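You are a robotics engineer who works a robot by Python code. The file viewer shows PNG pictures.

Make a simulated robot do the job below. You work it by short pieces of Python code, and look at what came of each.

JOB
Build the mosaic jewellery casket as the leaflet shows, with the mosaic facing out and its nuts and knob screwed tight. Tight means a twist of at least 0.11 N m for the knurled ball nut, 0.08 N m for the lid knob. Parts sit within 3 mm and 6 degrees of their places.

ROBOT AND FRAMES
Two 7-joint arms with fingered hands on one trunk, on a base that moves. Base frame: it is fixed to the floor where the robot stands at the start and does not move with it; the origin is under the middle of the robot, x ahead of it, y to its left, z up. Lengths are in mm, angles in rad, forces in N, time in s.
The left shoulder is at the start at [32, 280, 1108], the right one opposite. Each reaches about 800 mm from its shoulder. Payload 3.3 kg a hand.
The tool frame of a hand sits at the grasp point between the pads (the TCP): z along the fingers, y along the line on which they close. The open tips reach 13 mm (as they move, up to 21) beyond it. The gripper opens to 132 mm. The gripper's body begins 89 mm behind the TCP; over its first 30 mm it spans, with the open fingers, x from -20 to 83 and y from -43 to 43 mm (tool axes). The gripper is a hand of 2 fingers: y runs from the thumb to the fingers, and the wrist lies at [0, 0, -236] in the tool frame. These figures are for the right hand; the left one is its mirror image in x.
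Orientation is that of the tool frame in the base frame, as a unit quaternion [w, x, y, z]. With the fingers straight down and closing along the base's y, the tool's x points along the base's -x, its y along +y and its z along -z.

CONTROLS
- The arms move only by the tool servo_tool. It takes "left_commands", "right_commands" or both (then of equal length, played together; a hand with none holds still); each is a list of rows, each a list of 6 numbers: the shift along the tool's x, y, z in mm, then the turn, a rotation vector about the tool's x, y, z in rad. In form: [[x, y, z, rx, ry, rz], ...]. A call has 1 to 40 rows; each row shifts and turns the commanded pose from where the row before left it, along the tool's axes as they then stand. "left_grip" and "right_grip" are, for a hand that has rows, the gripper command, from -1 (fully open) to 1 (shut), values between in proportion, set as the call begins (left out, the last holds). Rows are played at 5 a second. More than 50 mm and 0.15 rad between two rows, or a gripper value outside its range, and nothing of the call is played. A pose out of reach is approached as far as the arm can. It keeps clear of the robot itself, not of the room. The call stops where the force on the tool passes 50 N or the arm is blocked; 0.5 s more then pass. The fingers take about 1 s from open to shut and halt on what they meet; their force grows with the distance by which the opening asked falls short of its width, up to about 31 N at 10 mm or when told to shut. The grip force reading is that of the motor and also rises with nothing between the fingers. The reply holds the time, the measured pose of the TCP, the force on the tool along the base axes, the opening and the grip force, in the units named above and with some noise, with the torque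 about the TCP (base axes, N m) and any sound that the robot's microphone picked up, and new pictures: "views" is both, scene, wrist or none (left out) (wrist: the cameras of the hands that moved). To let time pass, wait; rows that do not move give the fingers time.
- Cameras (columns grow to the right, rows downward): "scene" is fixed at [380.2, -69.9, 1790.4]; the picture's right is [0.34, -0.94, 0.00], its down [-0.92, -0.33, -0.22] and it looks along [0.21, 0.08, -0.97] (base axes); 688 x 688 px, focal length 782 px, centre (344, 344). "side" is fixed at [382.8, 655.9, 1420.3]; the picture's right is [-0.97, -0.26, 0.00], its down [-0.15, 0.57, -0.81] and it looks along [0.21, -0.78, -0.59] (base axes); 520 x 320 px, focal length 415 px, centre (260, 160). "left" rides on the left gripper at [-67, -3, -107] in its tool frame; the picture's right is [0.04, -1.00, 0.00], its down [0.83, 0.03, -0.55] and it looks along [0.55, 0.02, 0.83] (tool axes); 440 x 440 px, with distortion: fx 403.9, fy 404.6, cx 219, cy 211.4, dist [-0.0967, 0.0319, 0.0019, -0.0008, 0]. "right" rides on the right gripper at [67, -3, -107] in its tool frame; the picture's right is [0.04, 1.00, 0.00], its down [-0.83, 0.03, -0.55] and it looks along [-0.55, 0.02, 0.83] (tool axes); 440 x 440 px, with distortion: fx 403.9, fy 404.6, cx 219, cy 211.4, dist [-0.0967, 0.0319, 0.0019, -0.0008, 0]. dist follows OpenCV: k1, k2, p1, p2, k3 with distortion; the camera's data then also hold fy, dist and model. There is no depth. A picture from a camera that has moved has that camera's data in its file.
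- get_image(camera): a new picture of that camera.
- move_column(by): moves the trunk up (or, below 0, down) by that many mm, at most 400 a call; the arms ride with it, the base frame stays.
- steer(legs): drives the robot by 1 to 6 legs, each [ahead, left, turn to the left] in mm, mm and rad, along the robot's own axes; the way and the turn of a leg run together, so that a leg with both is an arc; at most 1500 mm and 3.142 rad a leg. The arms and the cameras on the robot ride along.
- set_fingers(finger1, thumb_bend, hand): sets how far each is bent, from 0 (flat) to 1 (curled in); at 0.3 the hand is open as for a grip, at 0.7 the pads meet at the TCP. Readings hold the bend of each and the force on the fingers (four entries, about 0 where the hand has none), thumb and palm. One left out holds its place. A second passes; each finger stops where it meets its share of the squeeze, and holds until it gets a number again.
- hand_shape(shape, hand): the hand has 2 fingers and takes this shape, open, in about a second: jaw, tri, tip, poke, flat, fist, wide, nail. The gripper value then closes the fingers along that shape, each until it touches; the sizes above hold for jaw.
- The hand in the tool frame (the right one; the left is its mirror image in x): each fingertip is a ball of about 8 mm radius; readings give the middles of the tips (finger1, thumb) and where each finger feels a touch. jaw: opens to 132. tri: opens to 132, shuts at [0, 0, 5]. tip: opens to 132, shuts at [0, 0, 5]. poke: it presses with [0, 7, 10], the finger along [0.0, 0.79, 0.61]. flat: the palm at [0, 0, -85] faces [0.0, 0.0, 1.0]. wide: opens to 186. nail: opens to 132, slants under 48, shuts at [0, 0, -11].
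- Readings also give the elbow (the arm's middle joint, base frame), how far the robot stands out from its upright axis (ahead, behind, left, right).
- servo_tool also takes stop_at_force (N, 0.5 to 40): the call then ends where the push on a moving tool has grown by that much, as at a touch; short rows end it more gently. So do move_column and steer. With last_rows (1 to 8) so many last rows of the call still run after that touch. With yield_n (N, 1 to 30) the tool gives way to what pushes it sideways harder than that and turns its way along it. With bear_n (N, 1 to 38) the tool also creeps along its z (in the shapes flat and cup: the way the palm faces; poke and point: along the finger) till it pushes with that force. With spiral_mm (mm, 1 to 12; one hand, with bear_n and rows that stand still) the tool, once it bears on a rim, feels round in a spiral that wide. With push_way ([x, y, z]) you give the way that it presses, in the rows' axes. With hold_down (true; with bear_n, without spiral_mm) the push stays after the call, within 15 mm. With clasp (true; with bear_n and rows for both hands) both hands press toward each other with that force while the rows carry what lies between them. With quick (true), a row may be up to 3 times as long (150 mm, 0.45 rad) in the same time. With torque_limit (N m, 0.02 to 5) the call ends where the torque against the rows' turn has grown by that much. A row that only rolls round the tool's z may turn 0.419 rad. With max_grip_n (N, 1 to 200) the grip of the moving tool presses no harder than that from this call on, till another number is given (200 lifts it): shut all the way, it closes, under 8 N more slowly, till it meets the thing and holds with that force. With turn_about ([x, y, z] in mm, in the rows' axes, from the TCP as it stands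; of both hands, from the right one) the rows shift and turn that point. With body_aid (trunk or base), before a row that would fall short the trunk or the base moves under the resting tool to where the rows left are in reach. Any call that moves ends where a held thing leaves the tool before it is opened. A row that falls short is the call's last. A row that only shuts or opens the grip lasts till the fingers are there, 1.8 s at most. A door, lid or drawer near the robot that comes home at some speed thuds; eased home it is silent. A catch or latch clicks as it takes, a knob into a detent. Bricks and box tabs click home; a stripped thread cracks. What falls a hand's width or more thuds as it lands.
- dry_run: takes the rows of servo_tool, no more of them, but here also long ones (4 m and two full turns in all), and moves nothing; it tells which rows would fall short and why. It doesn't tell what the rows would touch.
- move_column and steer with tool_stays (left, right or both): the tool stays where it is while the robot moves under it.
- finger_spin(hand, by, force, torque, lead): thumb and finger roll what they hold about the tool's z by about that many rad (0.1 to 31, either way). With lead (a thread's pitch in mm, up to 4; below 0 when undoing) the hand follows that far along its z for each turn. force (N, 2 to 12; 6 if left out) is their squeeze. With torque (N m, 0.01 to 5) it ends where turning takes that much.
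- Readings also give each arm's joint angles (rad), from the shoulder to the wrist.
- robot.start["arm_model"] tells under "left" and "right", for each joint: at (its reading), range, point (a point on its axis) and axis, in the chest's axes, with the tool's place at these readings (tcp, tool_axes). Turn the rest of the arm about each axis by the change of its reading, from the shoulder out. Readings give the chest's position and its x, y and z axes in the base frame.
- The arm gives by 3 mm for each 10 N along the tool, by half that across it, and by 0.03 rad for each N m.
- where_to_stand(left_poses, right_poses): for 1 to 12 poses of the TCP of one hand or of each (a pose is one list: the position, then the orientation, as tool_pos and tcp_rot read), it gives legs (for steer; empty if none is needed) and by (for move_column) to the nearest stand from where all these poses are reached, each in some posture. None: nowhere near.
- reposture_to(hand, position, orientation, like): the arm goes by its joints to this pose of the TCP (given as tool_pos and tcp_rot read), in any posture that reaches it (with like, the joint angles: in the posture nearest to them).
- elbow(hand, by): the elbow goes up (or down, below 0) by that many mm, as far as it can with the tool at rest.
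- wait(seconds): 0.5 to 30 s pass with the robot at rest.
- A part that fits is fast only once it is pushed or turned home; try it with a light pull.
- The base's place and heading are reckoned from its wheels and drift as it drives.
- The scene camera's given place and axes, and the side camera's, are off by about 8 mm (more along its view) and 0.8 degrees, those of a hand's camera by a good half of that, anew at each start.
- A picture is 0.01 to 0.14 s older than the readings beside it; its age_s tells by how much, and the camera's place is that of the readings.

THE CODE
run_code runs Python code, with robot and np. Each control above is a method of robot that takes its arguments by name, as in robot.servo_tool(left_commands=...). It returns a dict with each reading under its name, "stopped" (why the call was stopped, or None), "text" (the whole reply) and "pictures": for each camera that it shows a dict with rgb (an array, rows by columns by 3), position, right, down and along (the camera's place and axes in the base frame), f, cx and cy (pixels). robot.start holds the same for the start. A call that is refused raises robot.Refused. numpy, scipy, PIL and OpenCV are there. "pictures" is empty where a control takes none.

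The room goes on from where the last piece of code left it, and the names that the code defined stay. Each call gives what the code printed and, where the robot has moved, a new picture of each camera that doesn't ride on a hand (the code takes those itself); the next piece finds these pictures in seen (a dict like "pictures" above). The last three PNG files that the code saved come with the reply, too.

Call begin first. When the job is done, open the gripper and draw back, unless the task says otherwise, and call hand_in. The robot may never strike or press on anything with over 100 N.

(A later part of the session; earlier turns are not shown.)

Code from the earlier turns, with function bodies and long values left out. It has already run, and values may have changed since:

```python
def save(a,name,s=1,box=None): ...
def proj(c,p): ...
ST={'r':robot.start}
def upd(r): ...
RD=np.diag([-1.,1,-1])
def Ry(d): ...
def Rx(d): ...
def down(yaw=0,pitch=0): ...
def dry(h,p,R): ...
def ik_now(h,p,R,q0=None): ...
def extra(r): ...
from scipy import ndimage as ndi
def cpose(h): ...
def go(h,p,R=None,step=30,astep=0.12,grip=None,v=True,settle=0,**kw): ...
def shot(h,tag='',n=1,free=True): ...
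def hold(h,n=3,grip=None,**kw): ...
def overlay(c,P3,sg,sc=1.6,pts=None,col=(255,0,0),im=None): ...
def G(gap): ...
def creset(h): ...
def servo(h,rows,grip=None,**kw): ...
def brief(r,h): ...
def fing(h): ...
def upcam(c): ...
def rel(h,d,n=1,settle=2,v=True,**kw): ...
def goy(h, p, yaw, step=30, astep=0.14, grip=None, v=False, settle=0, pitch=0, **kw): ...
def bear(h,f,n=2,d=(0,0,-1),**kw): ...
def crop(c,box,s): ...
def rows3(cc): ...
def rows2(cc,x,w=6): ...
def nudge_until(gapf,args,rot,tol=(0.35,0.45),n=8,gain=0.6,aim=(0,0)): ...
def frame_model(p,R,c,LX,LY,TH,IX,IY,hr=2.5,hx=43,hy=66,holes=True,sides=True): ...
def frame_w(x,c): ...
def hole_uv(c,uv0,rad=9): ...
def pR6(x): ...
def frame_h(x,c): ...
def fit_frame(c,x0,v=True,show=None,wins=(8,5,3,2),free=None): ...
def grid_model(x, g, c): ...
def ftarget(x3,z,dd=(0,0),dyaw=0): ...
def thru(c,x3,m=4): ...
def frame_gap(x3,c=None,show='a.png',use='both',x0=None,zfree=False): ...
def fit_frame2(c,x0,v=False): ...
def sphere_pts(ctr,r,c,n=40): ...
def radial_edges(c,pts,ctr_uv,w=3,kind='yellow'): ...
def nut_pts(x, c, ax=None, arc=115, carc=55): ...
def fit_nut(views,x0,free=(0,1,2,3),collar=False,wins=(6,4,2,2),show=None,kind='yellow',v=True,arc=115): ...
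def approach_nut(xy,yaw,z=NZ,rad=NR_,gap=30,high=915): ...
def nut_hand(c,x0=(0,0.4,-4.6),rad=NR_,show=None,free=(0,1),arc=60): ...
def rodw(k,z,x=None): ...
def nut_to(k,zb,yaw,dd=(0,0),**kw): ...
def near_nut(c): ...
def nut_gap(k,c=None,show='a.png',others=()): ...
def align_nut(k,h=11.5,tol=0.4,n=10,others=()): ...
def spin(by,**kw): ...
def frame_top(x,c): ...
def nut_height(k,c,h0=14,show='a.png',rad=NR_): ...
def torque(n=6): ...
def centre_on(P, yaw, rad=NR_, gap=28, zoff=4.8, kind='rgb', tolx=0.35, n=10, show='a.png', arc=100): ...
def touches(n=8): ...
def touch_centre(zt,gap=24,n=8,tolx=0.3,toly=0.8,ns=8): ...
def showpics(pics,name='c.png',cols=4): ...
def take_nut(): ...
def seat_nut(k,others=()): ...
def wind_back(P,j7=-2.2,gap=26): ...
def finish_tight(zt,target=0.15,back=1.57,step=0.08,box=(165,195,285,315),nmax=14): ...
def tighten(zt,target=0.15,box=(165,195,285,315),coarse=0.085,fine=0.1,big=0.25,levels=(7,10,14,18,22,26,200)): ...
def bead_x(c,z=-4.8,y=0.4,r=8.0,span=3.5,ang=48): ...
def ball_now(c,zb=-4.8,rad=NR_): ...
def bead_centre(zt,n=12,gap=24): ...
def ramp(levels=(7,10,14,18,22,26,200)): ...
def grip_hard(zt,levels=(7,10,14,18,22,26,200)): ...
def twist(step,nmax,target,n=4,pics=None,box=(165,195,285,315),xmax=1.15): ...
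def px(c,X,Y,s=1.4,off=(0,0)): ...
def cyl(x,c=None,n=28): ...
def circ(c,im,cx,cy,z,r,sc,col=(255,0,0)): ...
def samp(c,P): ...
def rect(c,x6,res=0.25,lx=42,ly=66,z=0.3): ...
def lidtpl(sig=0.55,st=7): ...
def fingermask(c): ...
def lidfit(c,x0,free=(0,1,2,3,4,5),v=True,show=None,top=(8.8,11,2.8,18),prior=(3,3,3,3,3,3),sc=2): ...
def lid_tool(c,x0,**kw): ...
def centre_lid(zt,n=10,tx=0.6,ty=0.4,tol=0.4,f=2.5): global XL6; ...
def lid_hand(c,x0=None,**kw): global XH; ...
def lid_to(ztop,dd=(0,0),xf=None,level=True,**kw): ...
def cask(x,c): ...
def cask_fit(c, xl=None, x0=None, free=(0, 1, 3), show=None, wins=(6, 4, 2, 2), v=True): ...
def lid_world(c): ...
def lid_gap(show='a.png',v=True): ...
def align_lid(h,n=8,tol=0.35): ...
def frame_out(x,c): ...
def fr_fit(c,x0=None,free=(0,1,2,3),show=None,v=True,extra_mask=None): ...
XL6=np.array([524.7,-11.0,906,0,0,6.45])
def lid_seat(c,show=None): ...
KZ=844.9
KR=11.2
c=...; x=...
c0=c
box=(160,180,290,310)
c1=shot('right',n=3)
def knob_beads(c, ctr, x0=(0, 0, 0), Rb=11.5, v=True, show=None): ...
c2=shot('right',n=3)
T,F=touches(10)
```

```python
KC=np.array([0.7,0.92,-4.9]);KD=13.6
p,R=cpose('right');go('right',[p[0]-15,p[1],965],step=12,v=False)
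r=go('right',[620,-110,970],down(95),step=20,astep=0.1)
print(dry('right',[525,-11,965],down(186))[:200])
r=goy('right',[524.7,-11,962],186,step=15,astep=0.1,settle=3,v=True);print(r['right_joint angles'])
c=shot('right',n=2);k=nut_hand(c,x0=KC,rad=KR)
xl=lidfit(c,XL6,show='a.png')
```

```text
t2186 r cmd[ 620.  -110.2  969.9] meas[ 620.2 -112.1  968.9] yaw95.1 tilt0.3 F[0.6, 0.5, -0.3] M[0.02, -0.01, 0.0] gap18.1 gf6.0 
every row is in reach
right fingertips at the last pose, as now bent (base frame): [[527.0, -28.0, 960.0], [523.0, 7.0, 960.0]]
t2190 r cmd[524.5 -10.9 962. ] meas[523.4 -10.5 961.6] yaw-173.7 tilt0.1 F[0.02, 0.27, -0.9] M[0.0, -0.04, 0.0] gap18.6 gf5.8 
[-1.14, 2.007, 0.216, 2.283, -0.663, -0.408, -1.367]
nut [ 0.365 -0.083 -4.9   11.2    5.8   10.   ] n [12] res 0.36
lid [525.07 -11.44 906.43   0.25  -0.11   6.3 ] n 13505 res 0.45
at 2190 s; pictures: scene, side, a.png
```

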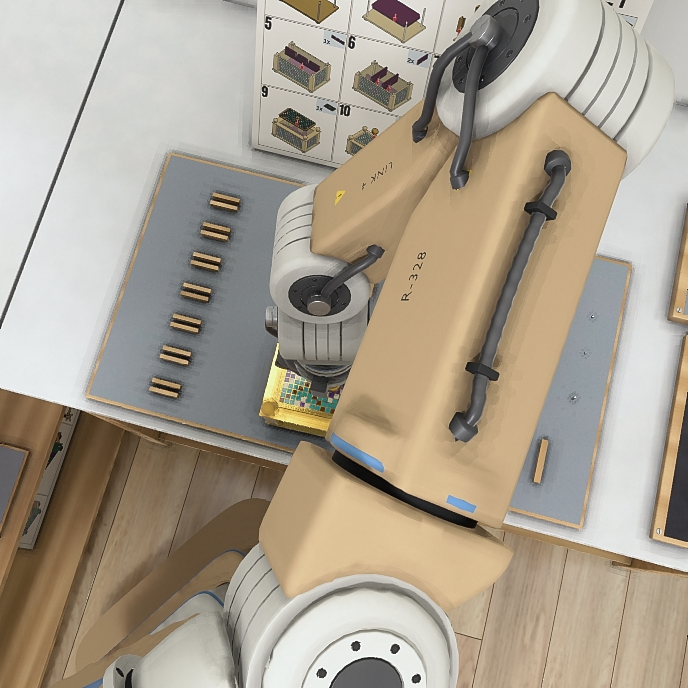

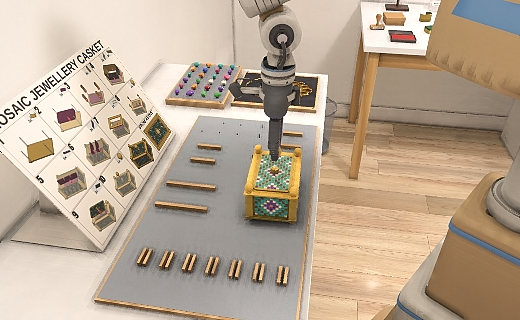

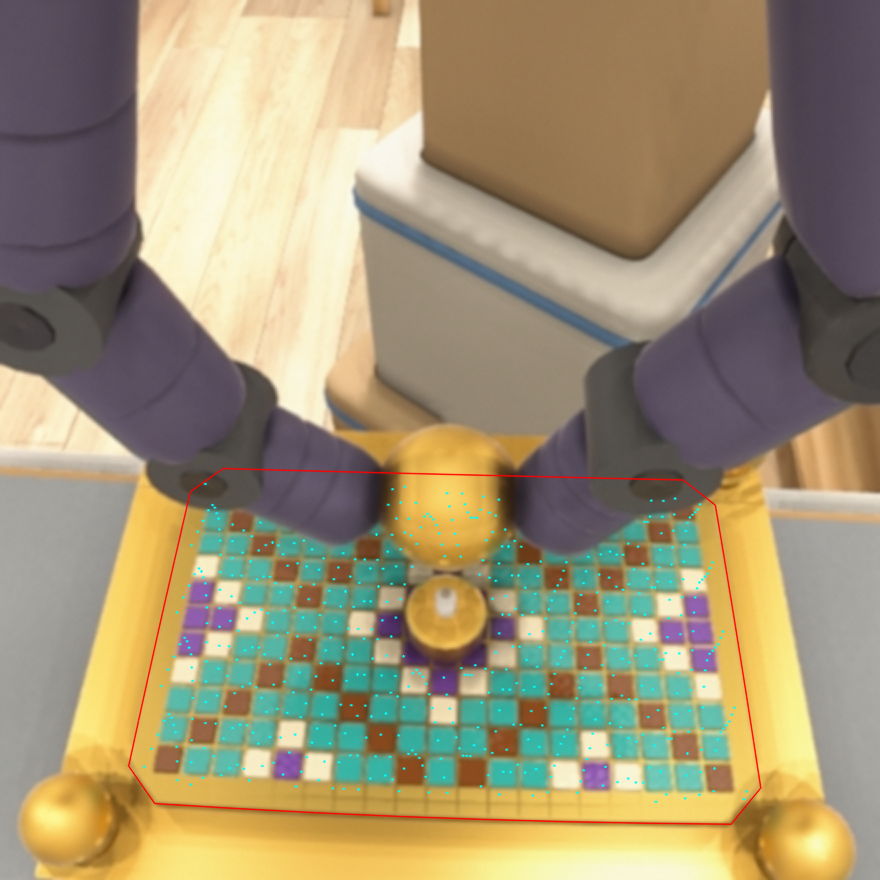

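```python
r=upd(robot.elbow(hand='right',by=-90));creset('right');print(brief(r,'right'),r['right_joint angles'])
_fm0=globals().get('_fm0',fingermask)
KMASK=True
def fingermask(c):
    m=_fm0(c)
    if KMASK:
        u0=proj(upcam(c),KC);yy,xx=np.mgrid[:440,:440];m=m|(np.hypot(xx-u0[0],yy-u0[1])<44)
    return m
XL6=np.array([525,-11.3,906.2,0,0,6.35])
def knob_gap(show=None,v=True):
    c=shot('right',n=2);xl=lidfit(c,XL6,v=False,show=show,top=(8.8,11,2.8,18),prior=(3,3,3,0.3,0.3,3))
    p,R=pR6(xl);pb=c['tcp']+c['Rt']@RD@(KC-[0,0,KD]);d=pb-(p+R@[0,0,17.0])
    if v:print('lid',np.round(xl,2),'knob bottom rel stud tip',np.round(d,2))
    return d,xl,c
def align_knob(h,n=10,tol=0.35):
    for i in range(n+1):
        d,xl,c=knob_gap()
        if (np.hypot(*d[:2])<tol and abs(d[2]-h)<1.0) or i==n:break
        g=0.65 if np.hypot(*d[:2])<1.5 else 0.85;dz=(h-d[2])*(0.9 if abs(d[2]-h)>2 else 0.5)
        r=rel('right',[-d[0]*g,-d[1]*g,dz+0.3*(-1)**i],max(1,int(abs(dz)/3)),stop_at_force=2.5,v=False)
        if r['stopped']:break
    return d,xl,c
d,xl,c=align_knob(2.0)
save(np.hstack([crop(cc,box,6) for cc in(c2,c)]),'a.png')
print(knob_beads(upcam(c),KC)[:4])
```

```text
t2191 r cmd[523.6 -10.4 961.6] meas[522.7 -11.8 961.8] yaw-173.8 tilt0.1 F[-0.7, 0.1, 0.2] M[0.0, -0.01, 0.04] gap18.6 gf6.1  [-1.147, 1.974, 0.258, 2.286, -0.709, -0.408, -1.368]
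lid [524.67 -11.26 906.23   0.26  -0.02   6.28] knob bottom rel stud tip [-1.59 -0.04 19.9 ]
   + {'right hand out of reach, approached as far as the arm can': 'row 5 (row 5: joint 1 at its end (1 is at the shoulder); short by 3.0 mm and 0.0 rad)'}
lid [524.41 -10.6  905.81   0.11  -0.05   6.46] knob bottom rel stud tip [ 0.64 -0.9   7.22]
   + {'right hand out of reach, approached as far as the arm can': 'row 1 (row 1: joint 1 at its end (1 is at the shoulder); short by 6.0 mm and 0.0 rad)'}
   (tracking reset) [0.821 0.359 6.939] [-0.    -0.001 -0.002]
lid [524.57 -10.22 906.3    0.12  -0.08   6.45] knob bottom rel stud tip [ 0.61 -0.27  7.52]
   + {'right hand out of reach, approached as far as the arm can': 'row 1 (row 1: joint 1 at its end (1 is at the shoulder); short by 5.0 mm and 0.0 rad)'}
lid [525.54 -10.95 905.34   0.04  -0.18   6.46] knob bottom rel stud tip [ 0.93 -0.    6.89]
   + {'right hand out of reach, approached as far as the arm can': 'row 1 (row 1: joint 1 at its end (1 is at the shoulder); short by 5.0 mm and 0.0 rad)'}
   (tracking reset) [ 1.447 -0.386  6.139] [-0.001  0.001  0.001]
lid [525.75 -11.1  905.84   0.03  -0.14   6.46] knob bottom rel stud tip [ 0.92 -0.01  6.61]
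   + {'right hand out of reach, approached as far as the arm can': 'row 1 (row 1: joint 1 at its end (1 is at the shoulder); short by 3.0 mm and 0.0 rad)'}
lid [524.73 -11.1  904.62   0.02   0.02   6.41] knob bottom rel stud tip [ 2.07 -0.87  6.07]
   + {'right hand out of reach, approached as far as the arm can': 'row 1 (row 1: joint 1 at its end (1 is at the shoulder); short by 5.0 mm and 0.0 rad)'}
   (tracking reset) [ 3.021 -1.304  6.338] [ 0.004  0.009 -0.001]
lid [525.14 -11.66 905.86   0.15  -0.18   6.52] knob bottom rel stud tip [ 2.85 -0.4   6.38]
   + {'right hand out of reach, approached as far as the arm can': 'row 1 (row 1: joint 1 at its end (1 is at the shoulder); short by 4.0 mm and 0.0 rad)'}
   (tracking reset) [ 3.322 -0.146  3.327] [-0.002 -0.004  0.001]
lid [525.15 -11.06 906.18   0.08   0.03   6.44] knob bottom rel stud tip [ 3.58 -0.85  5.74]
   + {'right hand out of reach, approached as far as the arm can': 'row 1 (row 1: joint 1 at its end (1 is at the shoulder); short by 4.0 mm and 0.0 rad)'}
   (tracking reset) [ 3.404 -0.42   4.064] [ 0. -0. -0.]
lid [525.18 -11.16 906.21   0.07   0.05   6.45] knob bottom rel stud tip [ 3.91 -0.45  6.1 ]
   + {'right hand out of reach, approached as far as the arm can': 'row 1 (row 1: joint 1 at its end (1 is at the shoulder); short by 6.0 mm and 0.0 rad)'}
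   (tracking reset) [ 3.433 -0.437  3.381] [0. 0. 0.]
lid [525.18 -11.17 906.24   0.05   0.08   6.47] knob bottom rel stud tip [ 4.01 -0.51  6.07]
   + {'right hand out of reach, approached as far as the arm can': 'row 1 (row 1: joint 1 at its end (1 is at the shoulder); short by 5.0 mm and 0.0 rad)'}
   (tracking reset) [ 3.345 -0.431  3.959] [-0. -0.  0.]
lid [525.14 -11.16 906.25   0.05   0.07   6.46] knob bottom rel stud tip [ 3.98 -0.52  6.05]
beads score 14.7 rx 0 ry -1 phase 0
(np.float32(14.723182), np.float64(0.0), np.float64(-1.0), np.float64(0.0))
at 2197 s; pictures: scene, side, a.png
```

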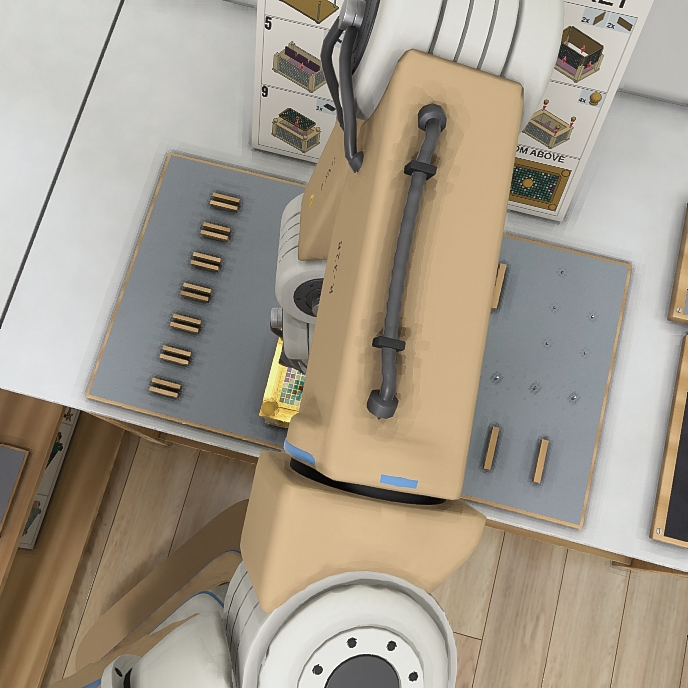

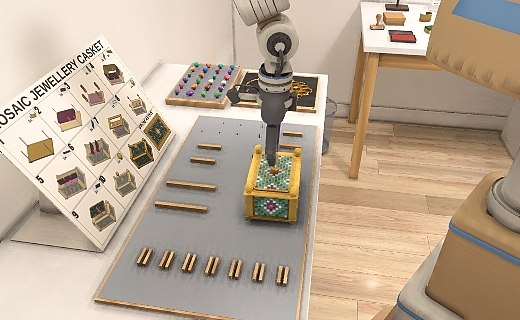

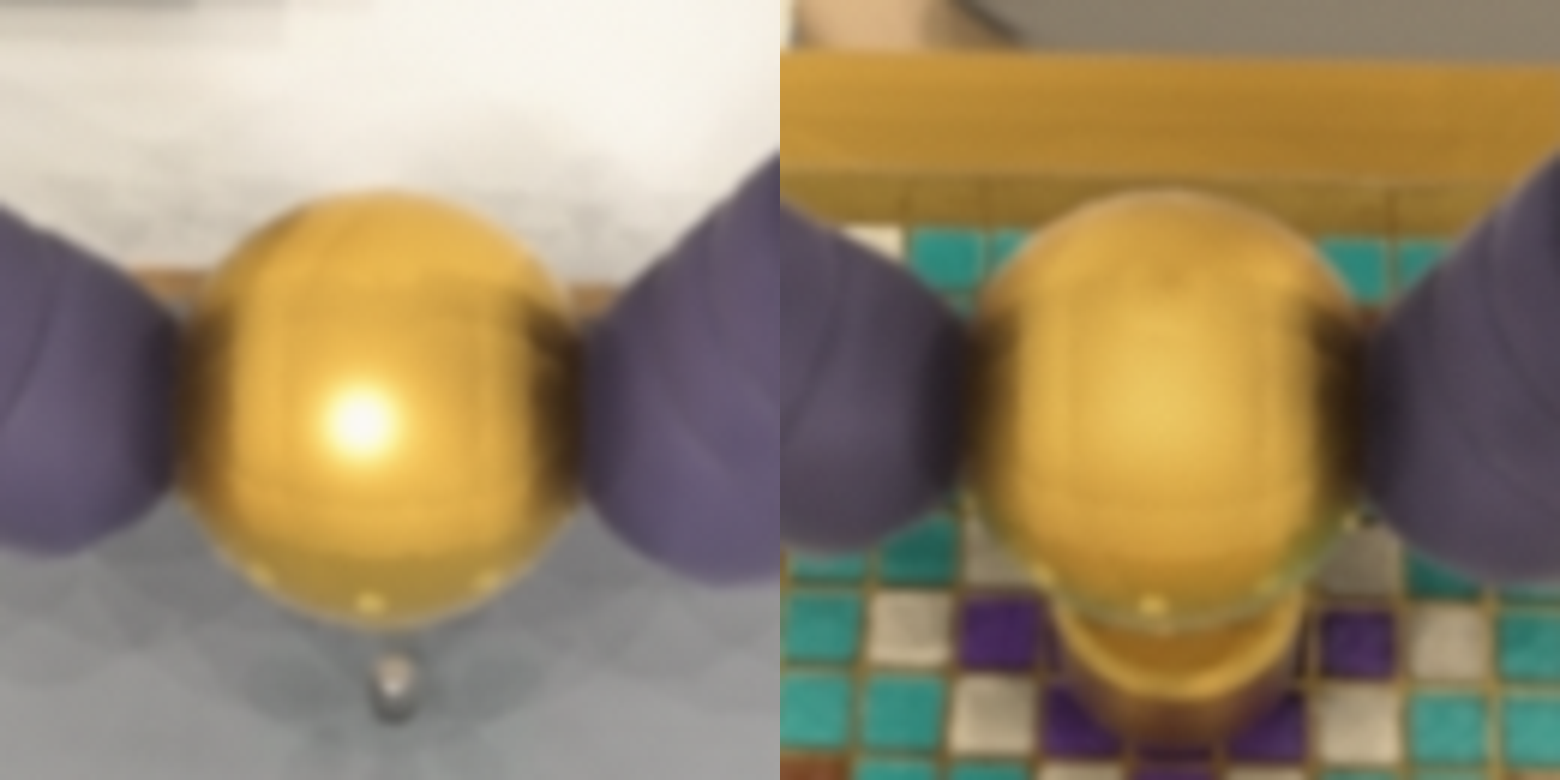

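```python
creset('right');p,R=cpose('right');print(ST['r']['right_joint angles'],ST['r'].get('right_elbow'))
r=go('right',[p[0],p[1],975],step=8)
r=go('right',[585,-90,1010],step=12);print(r['right_joint angles'],r.get('right_elbow'))
for seed in ([0.63,1.39,-1.17,2.24,-1.23,-0.44,-1.4],[-0.06,1.81,-1.06,2.3,-0.48,-0.43,-1.8]):
    print(ik_now('right',np.array([585,-90,1010.]),down(186),seed))
```

```text
[-1.169, 2.236, -0.01, 2.236, -0.328, -0.403, -1.354] [615.6, -51.5, 1432.4]
t2198 r cmd[529.2 -11.4 976. ] meas[528.8 -12.1 977. ] yaw-173.9 tilt0.7 F[0.2, 1.1, -0.6] M[-0.02, 0.02, 0.02] gap18.6 gf5.7 
t2201 r cmd[ 585.3  -90.3 1010. ] meas[ 585.7  -90.9 1009.9] yaw-173.9 tilt0.7 F[0.4, -0.6, -0.4] M[-0.04, -0.03, 0.0] gap18.8 gf3.0 
[-0.475, 2.164, -0.74, 2.264, -0.236, -0.166, -1.707] [590.1, -140.5, 1513.3]
(array([ 0.383,  1.84 , -1.077,  2.23 , -0.872, -0.182, -1.782]), np.float64(3.1776437161565096e-13), np.float64(0.28366503327554105), array([   8.35 , -567.795,   55.248]))
(array([ 0.084,  1.899, -0.89 ,  2.234, -0.732, -0.169, -1.763]), np.float64(4.2251908630869667e-13), np.float64(0.27912925576996583), array([  27.463, -563.202,   74.994]))
at 2201 s; pictures: scene, side
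```

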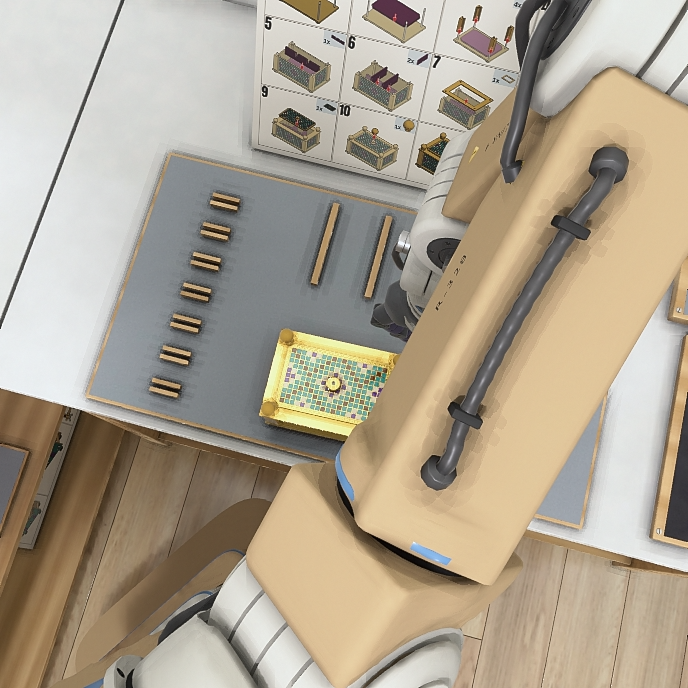

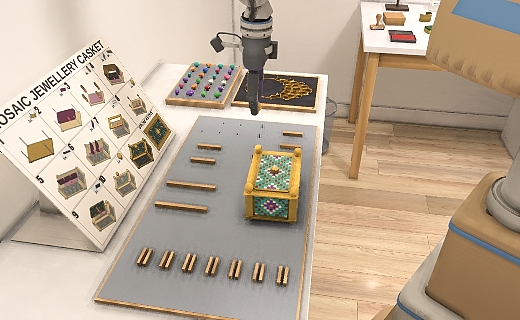

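```python
r=hold('right',3);fing('right');c=shot('right',n=2);k=nut_hand(c,x0=KC,rad=KR);knob_beads(upcam(c),k[:3])
r=upd(robot.elbow(hand='right',by=-70));creset('right');print(brief(r,'right'),r['right_joint angles'],r['right_elbow'])
print(dry('right',[525,-11,940],down(186))[:200])
c=shot('right',n=2);k=nut_hand(c,x0=KC,rad=KR);knob_beads(upcam(c),k[:3])
save(np.hstack([crop(cc,box,6) for cc in(c2,c)]),'a.png')
```

```text
t2201 r cmd[ 585.3  -90.3 1010. ] meas[ 585.7  -90.9 1009.9] yaw-173.9 tilt0.6 F[-0.08, 0.18, -0.59] M[-0.01, 0.01, 0.0] gap18.1 gf3.2 
   tips [[-0.4, 17.8, 5.5], [-0.1, -18.0, 5.2]] touch [[-0.2, 11.8, 5.1], [0.0, -11.4, 4.6]] ff [2.7, 0.1, 0.1, 0.0, 2.8, 0.0]
nut [ 0.109  0.756 -4.9   11.2    5.8   10.   ] n [12] res 0.09
beads score 8.1 rx -3 ry 4 phase 28
t2203 r cmd[ 586.   -90.8 1010.1] meas[ 586.3  -91.3 1010.8] yaw-173.9 tilt0.6 F[-0.3, 0.1, -1.2] M[0.02, 0.02, 0.02] gap18.1 gf2.5  [0.424, 1.859, -1.122, 2.251, -0.862, -0.197, -1.784] [570.9, -242.5, 1447.2]
every row is in reach
right fingertips at the last pose, as now bent (base frame): [[525.0, -28.0, 933.0], [522.0, 8.0, 933.0]]
nut [ 0.012  1.001 -4.9   11.2    5.8   10.   ] n [14] res 0.27
beads score 9.6 rx -2 ry 5 phase 28
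at 2203 s; pictures: scene, side, a.png
```

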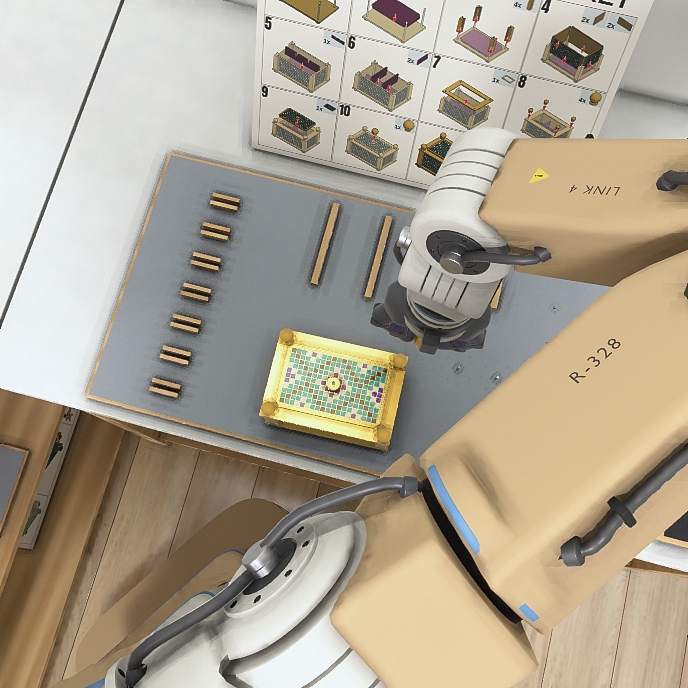

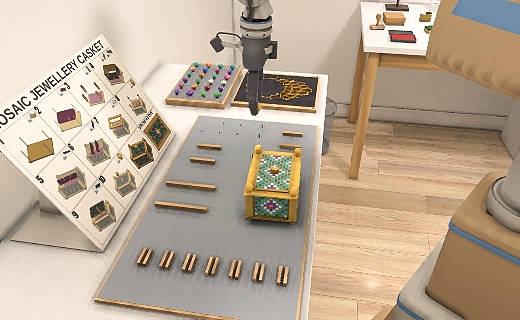

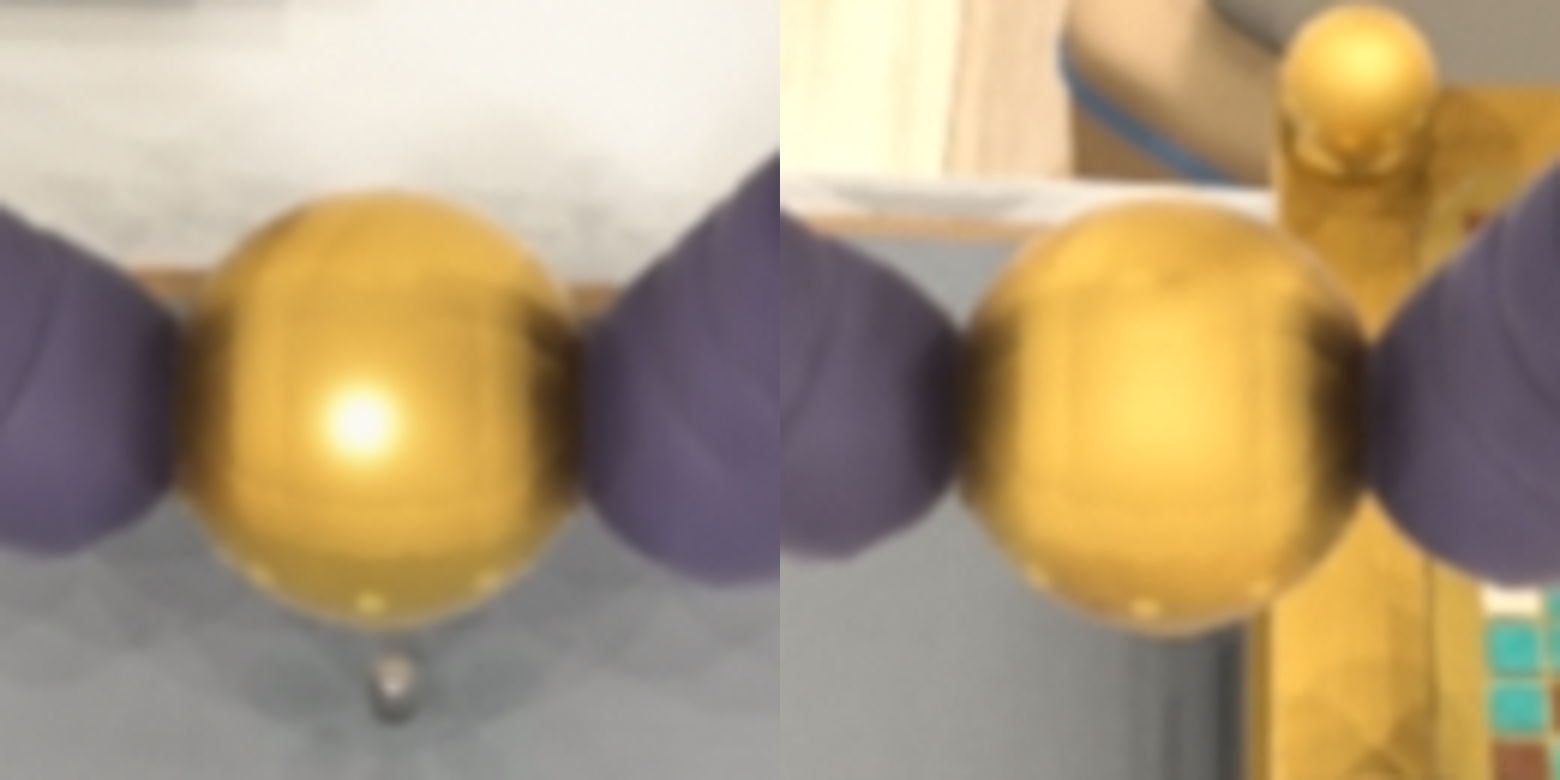

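```python
r=hold('right',4,grip=1,max_grip_n=6);fing('right')
c=shot('right',n=2);k=nut_hand(c,x0=KC,rad=KR);knob_beads(upcam(c),k[:3])
r=go('right',[545,-40,975],step=12,v=False)
r=go('right',[525.5,-10.5,955],step=8,settle=2);print(r['right_joint angles']);fing('right')
c=shot('right',n=3);k=fit_nut([upcam(c)],[*KC,11.4,5.8,10],free=(0,1),kind='rgb',arc=150,wins=(4,2,2));knob_beads(upcam(c),k[:3])
k2=fit_nut([upcam(c2)],[*KC,11.4,5.8,10],free=(0,1),kind='rgb',arc=150,wins=(4,2,2))
save(np.hstack([crop(cc,box,6) for cc in(c2,c)]),'a.png')
```

```text
t2204 r cmd[ 586.   -90.8 1010.1] meas[ 586.4  -91.2 1010.9] yaw-173.9 tilt0.6 F[-0.18, 0.12, -0.14] M[-0.01, 0.01, -0.02] gap18.1 gf2.9 
   tips [[-0.4, 17.8, 5.5], [-0.1, -18.0, 5.2]] touch [[-1.2, 11.8, 5.0], [-0.9, -11.8, 5.4]] ff [2.7, 0.0, 0.0, 0.0, 2.9, 0.0]
nut [ 0.016  1.001 -4.9   11.2    5.8   10.   ] n [14] res 0.31
beads score 9.7 rx -2 ry 5 phase 28
t2207 r cmd[524.5 -10.5 954.9] meas[522.4 -10.5 954.7] yaw-173.9 tilt0.6 F[0.41, -0.01, -0.59] M[0.0, -0.01, 0.0] gap18.1 gf2.4 
[0.454, 1.375, -1.009, 2.255, -1.239, -0.49, -1.443]
   tips [[-0.4, 17.8, 5.5], [-0.1, -18.0, 5.2]] touch [[-1.5, 12.3, 4.9], [-0.4, -10.7, 5.1]] ff [2.7, 0.1, 0.2, 0.0, 2.8, 0.0]
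nut [ 0.515  0.909 -4.9   11.4    5.8   10.   ] n [25] res 0.28
beads score 13.5 rx -1 ry -1 phase 28
nut [ 0.533  1.42  -4.9   11.4    5.8   10.   ] n [22] res 0.19
at 2207 s; pictures: scene, side, a.png
```

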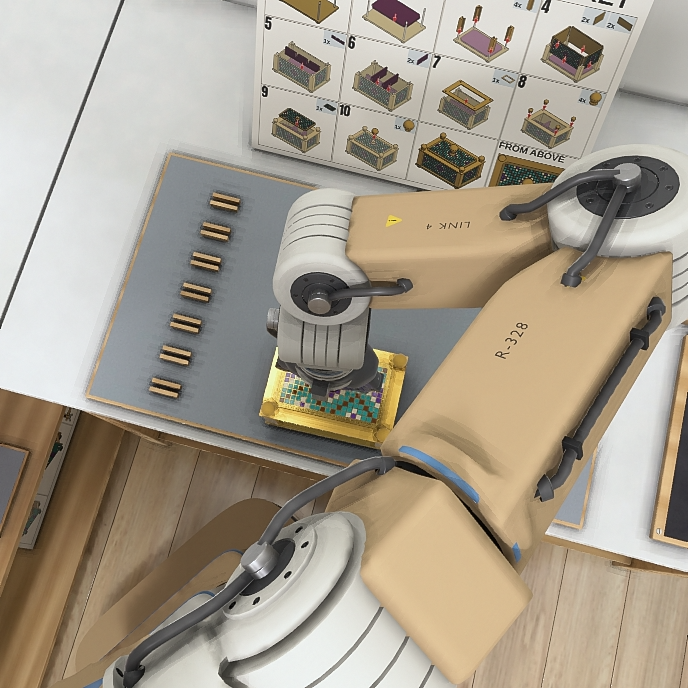

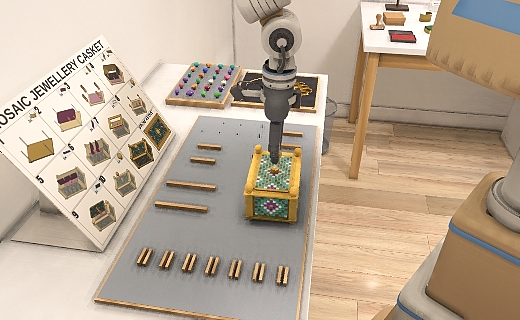

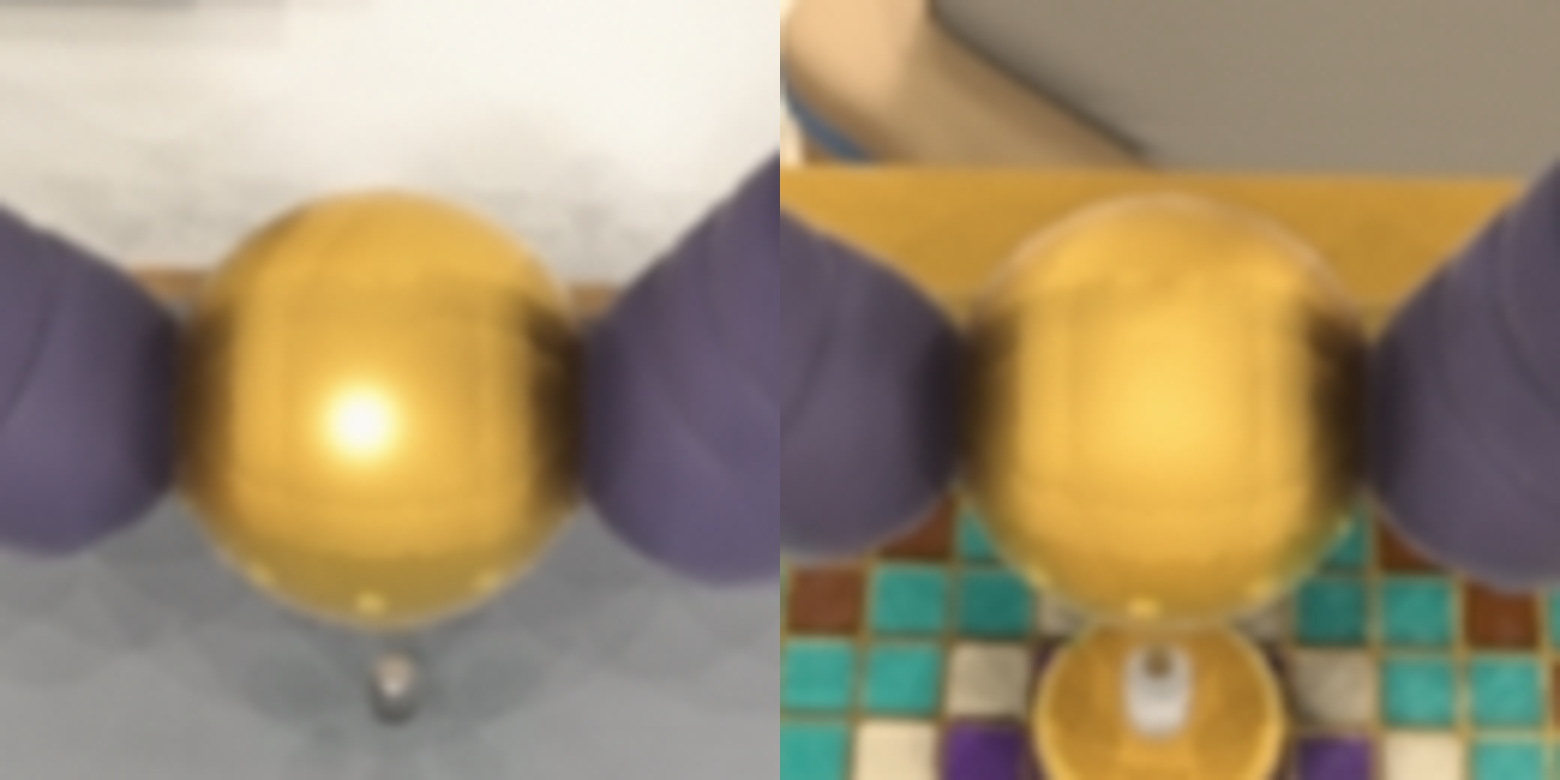

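```python
KC=np.array([0.65,0.9,-5.1])
d,xl,c=align_knob(1.8);pics=[crop(c,box,4)]
for i in range(3):
    r=bear('right',2.0,12 if i==0 else 7);r=hold('right',3);F=np.array(r['right_mean force']);d,xl,c=knob_gap();pics.append(crop(c,box,4))
    if F[2]>0.9:break
fing('right');k=fit_nut([upcam(c)],[*KC,11.4,5.8,10],free=(0,1),kind='rgb',arc=150,wins=(4,2,2));knob_beads(upcam(c),k[:3])
save(np.hstack(pics),'a.png')
```

```text
lid [524.92 -11.19 905.97   0.17  -0.07   6.49] knob bottom rel stud tip [-2.24 -0.16 13.04]
lid [524.82 -11.2  905.75   0.13  -0.12   6.48] knob bottom rel stud tip [-0.08  0.49  4.26]
lid [525.57 -10.94 905.74   0.05  -0.17   6.51] knob bottom rel stud tip [ 0.36 -1.06  1.64]
lid [524.52 -10.93 905.59   0.14  -0.16   6.49] knob bottom rel stud tip [0.46 0.09 1.92]
lid [525.62 -10.59 905.93   0.08  -0.12   6.35] knob bottom rel stud tip [-0.78  0.44  0.46]
lid [525.63 -10.69 906.09   0.08  -0.17   6.36] knob bottom rel stud tip [-0.29  0.6   0.77]
lid [525.23 -11.52 906.1    0.04  -0.05   6.37] knob bottom rel stud tip [ 0.45 -0.26  1.07]
lid [525.45 -11.62 906.13   0.1   -0.19   6.41] knob bottom rel stud tip [0.62 0.94 2.42]
lid [524.89 -11.   906.01   0.1   -0.02   6.4 ] knob bottom rel stud tip [ 0.41 -0.42  1.64]
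lid [524.83 -10.93 906.09   0.11  -0.04   6.4 ] knob bottom rel stud tip [ 0.47 -0.31  1.68]
lid [524.97 -10.84 906.13   0.01  -0.16   6.4 ] knob bottom rel stud tip [-0.34  0.54  2.03]
t2218 r cmd[524.9 -10.6 937.9] meas[524.9 -10.6 937.9] yaw-173.9 tilt0.7 F[0.18, -0.44, -0.29] M[-0.05, 0.0, 0.0] gap18.0 gf3.3 
t2219 r cmd[524.9 -10.6 937.9] meas[524.9 -10.6 937.9] yaw-173.9 tilt0.6 F[0.98, -0.65, 0.84] M[-0.02, 0.0, 0.05] gap18.0 gf2.8 
lid [524.35 -11.74 905.71   0.03  -0.09   6.4 ] knob bottom rel stud tip [ 0.17  0.25 -3.6 ]
t2221 r cmd[524.8 -10.6 937.8] meas[524.8 -10.6 937.8] yaw-173.9 tilt0.6 F[0.88, -0.4, 1.12] M[-0.04, 0.01, 0.03] gap18.0 gf3.0 
t2222 r cmd[524.8 -10.6 937.8] meas[524.8 -10.6 937.8] yaw-173.9 tilt0.6 F[1.08, -0.52, 1.46] M[0.0, -0.01, 0.0] gap18.0 gf3.1 
lid [524.31 -11.76 905.69   0.01  -0.08   6.4 ] knob bottom rel stud tip [ 0.16  0.2  -3.61]
   tips [[0.2, 17.8, 6.3], [-0.1, -18.0, 5.2]] touch [[-0.6, 11.6, 5.8], [0.0, -11.3, 4.3]] ff [3.3, 0.0, 0.0, 0.1, 2.8, 0.0]
nut [ 0.351  1.085 -5.1   11.4    5.8   10.   ] n [26] res 0.14
beads score 17.4 rx -1 ry 0 phase 26
at 2222 s; pictures: scene, side, a.png
```

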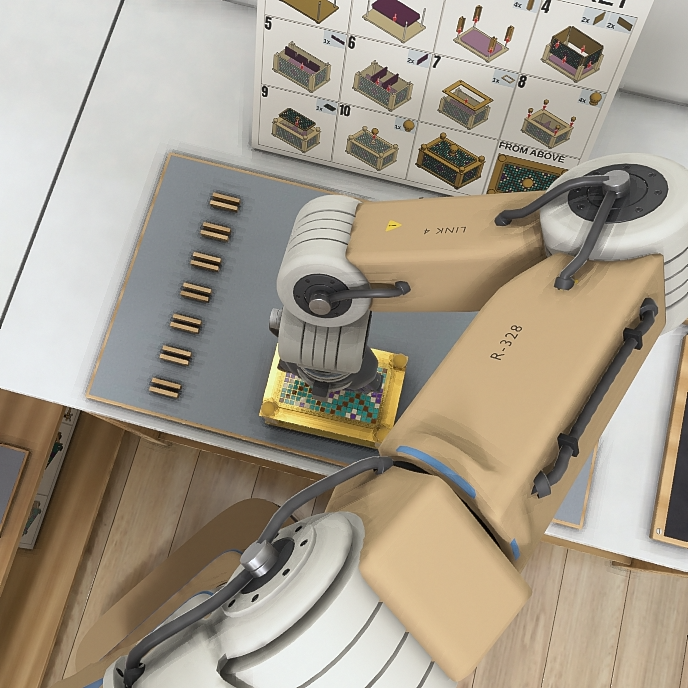

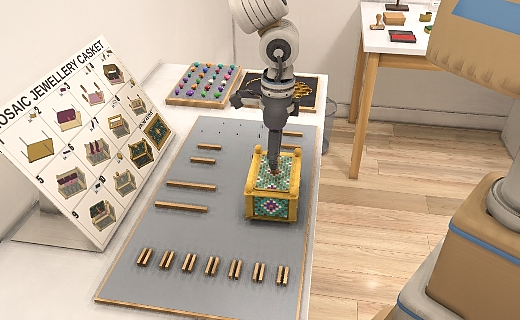

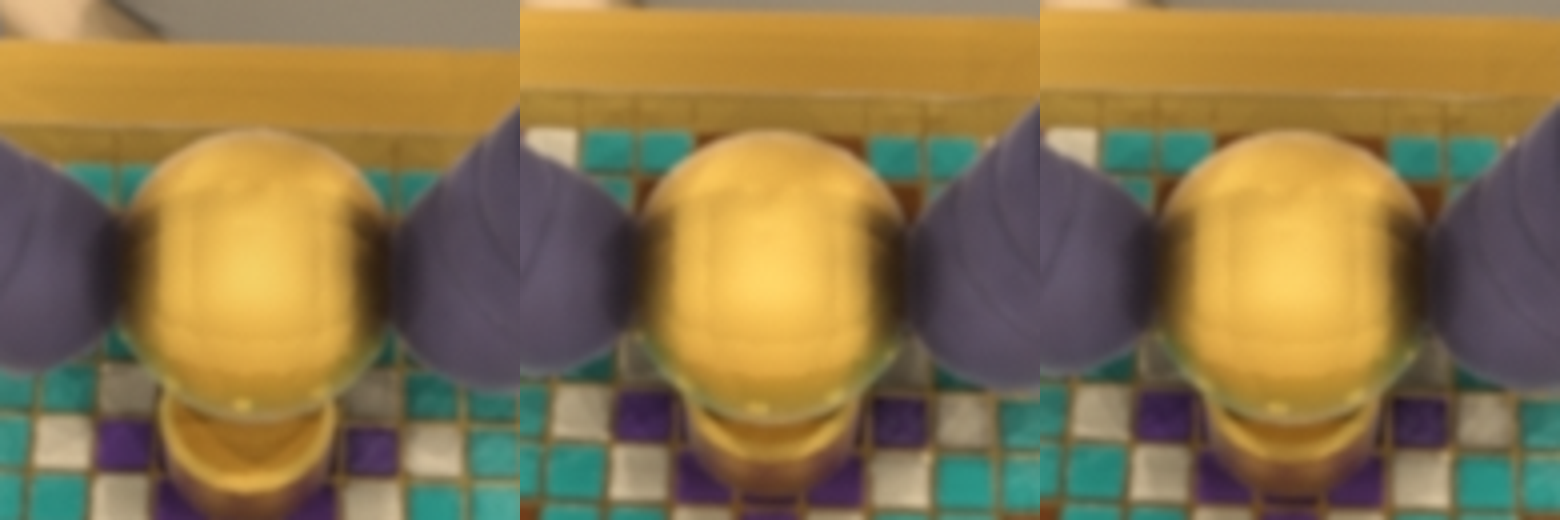

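```python
def knob_now(c,z=-4.9,x0=None):
    best=None
    k=fit_nut([upcam(c)],[*(x0 if x0 is not None else (0.6,0.6)),z,11.4,5.8,10],free=(0,1),kind='rgb',arc=150,wins=(7,4,2,2),v=False);return k
def knob_height(c,show=None):
    k=knob_now(c);xl=lidfit(c,XL6,v=False,prior=(3,3,3,0.3,0.3,3));p,R=pR6(xl)
    q0=c['tcp']+c['Rt']@RD@k[:3];o=c['position'];v=q0-o;a=(p+R@[0,0,25])[:2];t=(a-o[:2])@v[:2]/(v[:2]@v[:2]);q=o+t*v
    print('lid',np.round(xl,2),'ball centre above lid %.2f'%(q[2]-p[2]),'miss',np.round(q[:2]-a,2),'in tool',np.round(RD@c['Rt'].T@(q-c['tcp']),2),'fit',np.round(k[:2],2))
    if show:
        P,_=sphere_pts(q,11.4,c,24);save(overlay(c,P,[(i,(i+1)%24) for i in range(24)],sc=2.0,col=(0,0,255)),show)
    return q[2]-p[2],xl
knob_height(c)
spin(3.2,lead=0.7,torque=0.08,force=6)
c=shot('right',n=3);knob_height(c,show='a.png');knob_beads(upcam(c),knob_now(c)[:3])
```

```text
lid [524.31 -11.76 905.69   0.01  -0.08   6.4 ] ball centre above lid 26.36 miss [ 0.   -0.01] in tool [ 0.71  1.1  -5.72] fit [0.22 1.08]
t2230 r cmd[525.1 -10.2 936.8] meas[525.2  -9.7 937. ] yaw2.6 tilt0.6 F[0.22, -0.59, 0.0] M[0.02, 0.0, -0.01] gap26.1 gf0.0 
    {'fingers rolled': 3.194, 'strokes': 2} None
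   j7 1.688
lid [524.59 -10.83 905.59  -0.16   0.13   6.31] ball centre above lid 25.97 miss [-0.    0.03] in tool [-0.49 -0.45 -5.19] fit [-0.66 -0.45]
beads score 15.6 rx 2 ry 0 phase 8
at 2230 s; pictures: scene, side, a.png
```

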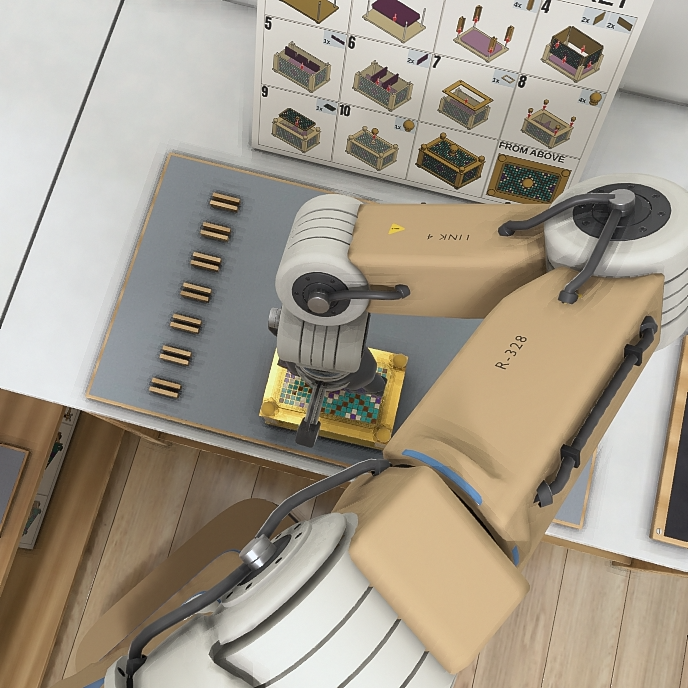

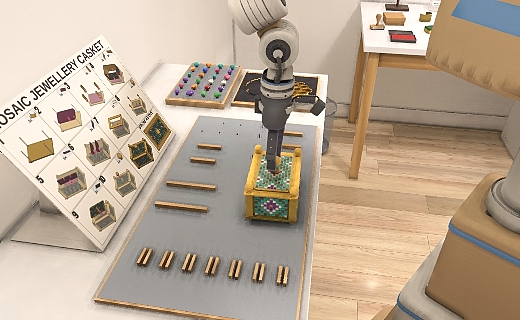

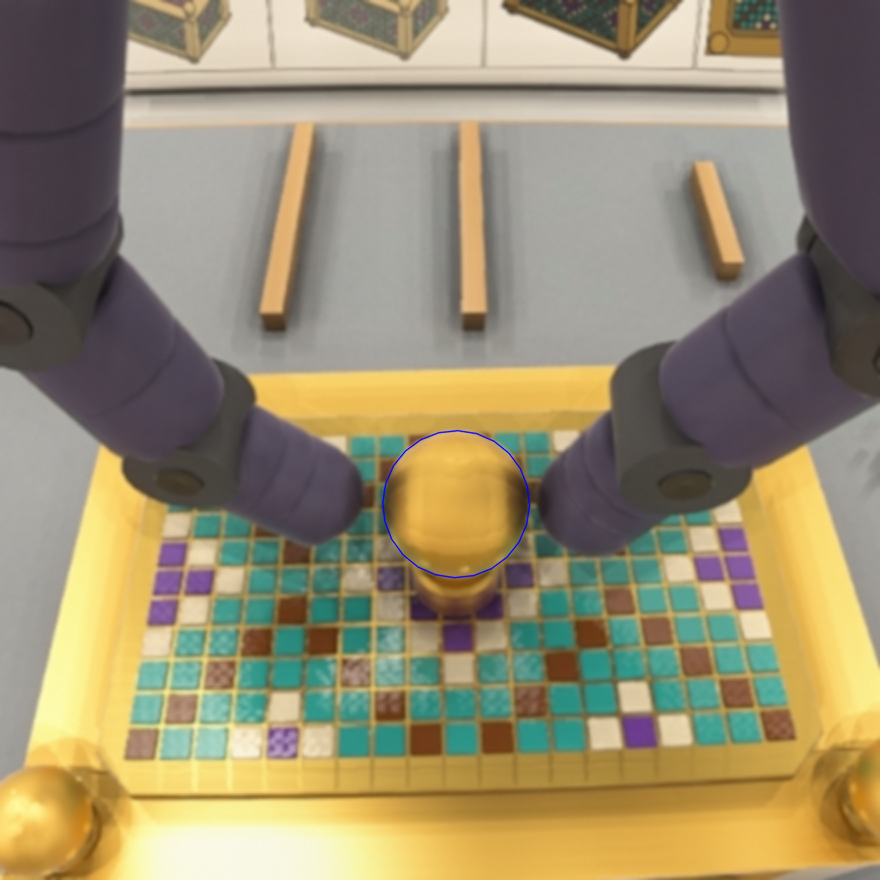

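```python
KH=25.97;KT=np.array([0.55,0.6,-4.9])
def knob_tool(c):
    global XL6
    xl=lidfit(c,XL6,v=False,prior=(3,3,3,0.3,0.3,3));p,R=pR6(xl);return RD@c['Rt'].T@(p+R@[0,0,KH]-c['tcp']),xl
def knob_centre(n=12,gap=30):
    servo('right',[[0]*6]*2,grip=G(gap))
    for i in range(n+1):
        c=shot('right',n=2);t,xl=knob_tool(c);e=t-KT
        if abs(e[0])<0.4 and abs(e[1])<0.7 and abs(e[2])<0.6: print('  centred after',i,np.round(t,2),'lid',np.round(xl,2));return c
        if i==n: print('  not centred',t);return None
        d=RD@e*(0.6 if np.linalg.norm(e)<2 else 0.85)
        if np.linalg.norm(d)<0.5:d[2]+=0.3*(-1)**i
        servo('right',[[*d,0,0,0],[0]*6,[0]*6])
def kramp(levels):
    servo('right',[[0]*6]*6,grip=1,max_grip_n=4)
    for g in levels:
        r=servo('right',[[0]*6]*3,grip=1,max_grip_n=g);F=cpose('right')[1].T@r['right_mean force'];t,xl=knob_tool(shot('right'));e=t-KT
        bad=abs(e[0])>1.0 or abs(e[2])>1.2 or np.linalg.norm(F)>4.5
        if bad or g==levels[-1]: print('  grip',g,'knob',np.round(t,2),'F',F,'gap',r['right_finger_gap'],'gf',ST['r']['right_grip_force'] if 'right_grip_force' in ST['r'] else '')
        if bad: servo('right',[[0]*6]*3,grip=G(30),max_grip_n=4);creset('right');return False
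    return True
def ktwist(step,target,n=3,jmax=2.75,amax=9):
    global KH
    ang=0;log=[]
    while ST['r']['right_joint angles'][6]+step<jmax and ang<amax:
        k=max(1,int(np.ceil(step/0.07)));dz=0.7*step/(2*np.pi)
        r=servo('right',[[0,0,dz/k,0,0,step/k]]*k+[[0]*6]);ang+=step;KH-=dz;st=r['stopped'];Ms=[];Fs=[]
        t,xl=knob_tool(shot('right'));e=t-KT;off=abs(e[0])>1.3 or abs(e[2])>1.5
        for j in range(4*n if not off else 1):
            r=servo('right',[[0]*6]);Ms.append(r['right_moment'][2]);Fs.append(r['right_force'])
            if j==n-1 and np.mean(Ms)<target-0.03:break
        tq=np.mean(Ms);F=cpose('right')[1].T@np.mean(Fs,0);bad=np.linalg.norm(F)>5.5 or st or off
        print('  %.2f rad tq %.3f (n=%d) F %s knob %s lid %s gap %.1f'%(ang,tq,len(Ms),np.round(F,1),np.round(t,1),np.round(xl[[0,1,2,5]],1),r['right_finger_gap']),extra(r).get('sound',''))
        log.append((ang,tq))
        if bad: servo('right',[[0]*6]*3,grip=G(30),max_grip_n=4);creset('right');print('  let go');break
        if tq>target:break
    return log
KA=3.2
p,R=cpose('right');wind_back([524.8,-10.9,936.6],j7=-2.6,gap=32)
c=knob_centre()
if c is not None and kramp((7,)):
    log=ktwist(0.4,0.055);KA+=log[-1][0]
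servo('right',[[0]*6]*3,grip=G(32),max_grip_n=4);c=shot('right',n=3);knob_height(c,show='a.png');print(KH,KA)
```

```text
t2235 r cmd[524.5 -10.3 936.9] meas[524.3  -9.3 937.8] yaw-111.9 tilt0.1 F[-0.13, -0.11, 0.12] M[-0.02, -0.02, 0.0] gap31.5 gf0.1  j7 -2.601
  centred after 1 [ 0.46  0.81 -5.13] lid [524.43 -11.81 905.52   0.11   0.15   6.28]
  grip 7 knob [ 0.55  1.31 -4.98] F [-0.027 -0.711  0.22 ] gap 17.7 gf 
  0.40 rad tq 0.026 (n=12) F [ 0.8  0.3 -1.6] knob [ 0.3  1.5 -4.5] lid [525.4 -11.6 906.2   6.1] gap 18.1 
  0.80 rad tq 0.017 (n=3) F [-0.5 -0.1 -0.4] knob [ 0.5  1.1 -4.7] lid [525.5 -12.1 906.2   5.8] gap 18.1 
  1.20 rad tq 0.017 (n=3) F [ 0.1  0.9 -0.5] knob [ 0.4  1.3 -4.8] lid [524.8 -11.9 905.6   5.8] gap 18.1 
  1.60 rad tq 0.020 (n=3) F [-0.1 -0.6 -0.6] knob [ 0.5  0.8 -4.3] lid [524.3 -11.3 906.3   6.3] gap 18.4 
  2.00 rad tq 0.023 (n=3) F [ 0.8 -1.2 -0.3] knob [ 0.3  0.8 -4.7] lid [524.4 -11.2 906.1   6.3] gap 18.4 
  2.40 rad tq 0.023 (n=3) F [-0.3 -2.9 -0.7] knob [ 0.4  0.7 -4.3] lid [523.9 -11.5 905.9   6.2] gap 18.5 
  2.80 rad tq 0.010 (n=3) F [ 0.  -0.8 -1. ] knob [ 0.4  0.6 -4.3] lid [523.9 -10.5 905.7   6.4] gap 18.5 
  3.20 rad tq 0.023 (n=12) F [-0.2 -0.4  0.1] knob [ 0.5  0.7 -4.8] lid [524.4 -10.5 905.9   6. ] gap 18.5 
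  3.60 rad tq 0.023 (n=3) F [-0.6 -0.2  0.6] knob [ 0.5  0.7 -4.9] lid [524.2 -11.1 905.8   6.3] gap 18.3 
  4.00 rad tq 0.003 (n=3) F [ 0. -0. -0.] knob [ 0.4  0.8 -4.9] lid [524.3 -11.  905.4   6. ] gap 18.3 
  4.40 rad tq 0.010 (n=3) F [ 1.4 -1.3 -1.9] knob [ 0.3  1.5 -4.8] lid [525.  -10.2 905.6   6.2] gap 16.6 
  4.80 rad tq 0.023 (n=3) F [ 0.2 -1.3 -1.7] knob [ 0.3  1.6 -4.7] lid [526.1 -10.2 906.1   6.2] gap 16.6 
  5.20 rad tq 0.013 (n=3) F [-2.2 -2.3 -2.4] knob [ 0.7  1.6 -4.9] lid [526.4 -10.3 906.3   6.2] gap 16.5 
lid [525.93 -11.07 905.7   -0.15   0.32   6.39] ball centre above lid 25.72 miss [-0.07 -0.07] in tool [ 1.47  1.07 -4.09] fit [1.97 1.08]
25.39067600714548 8.4
at 2277 s; pictures: scene, side, a.png
```

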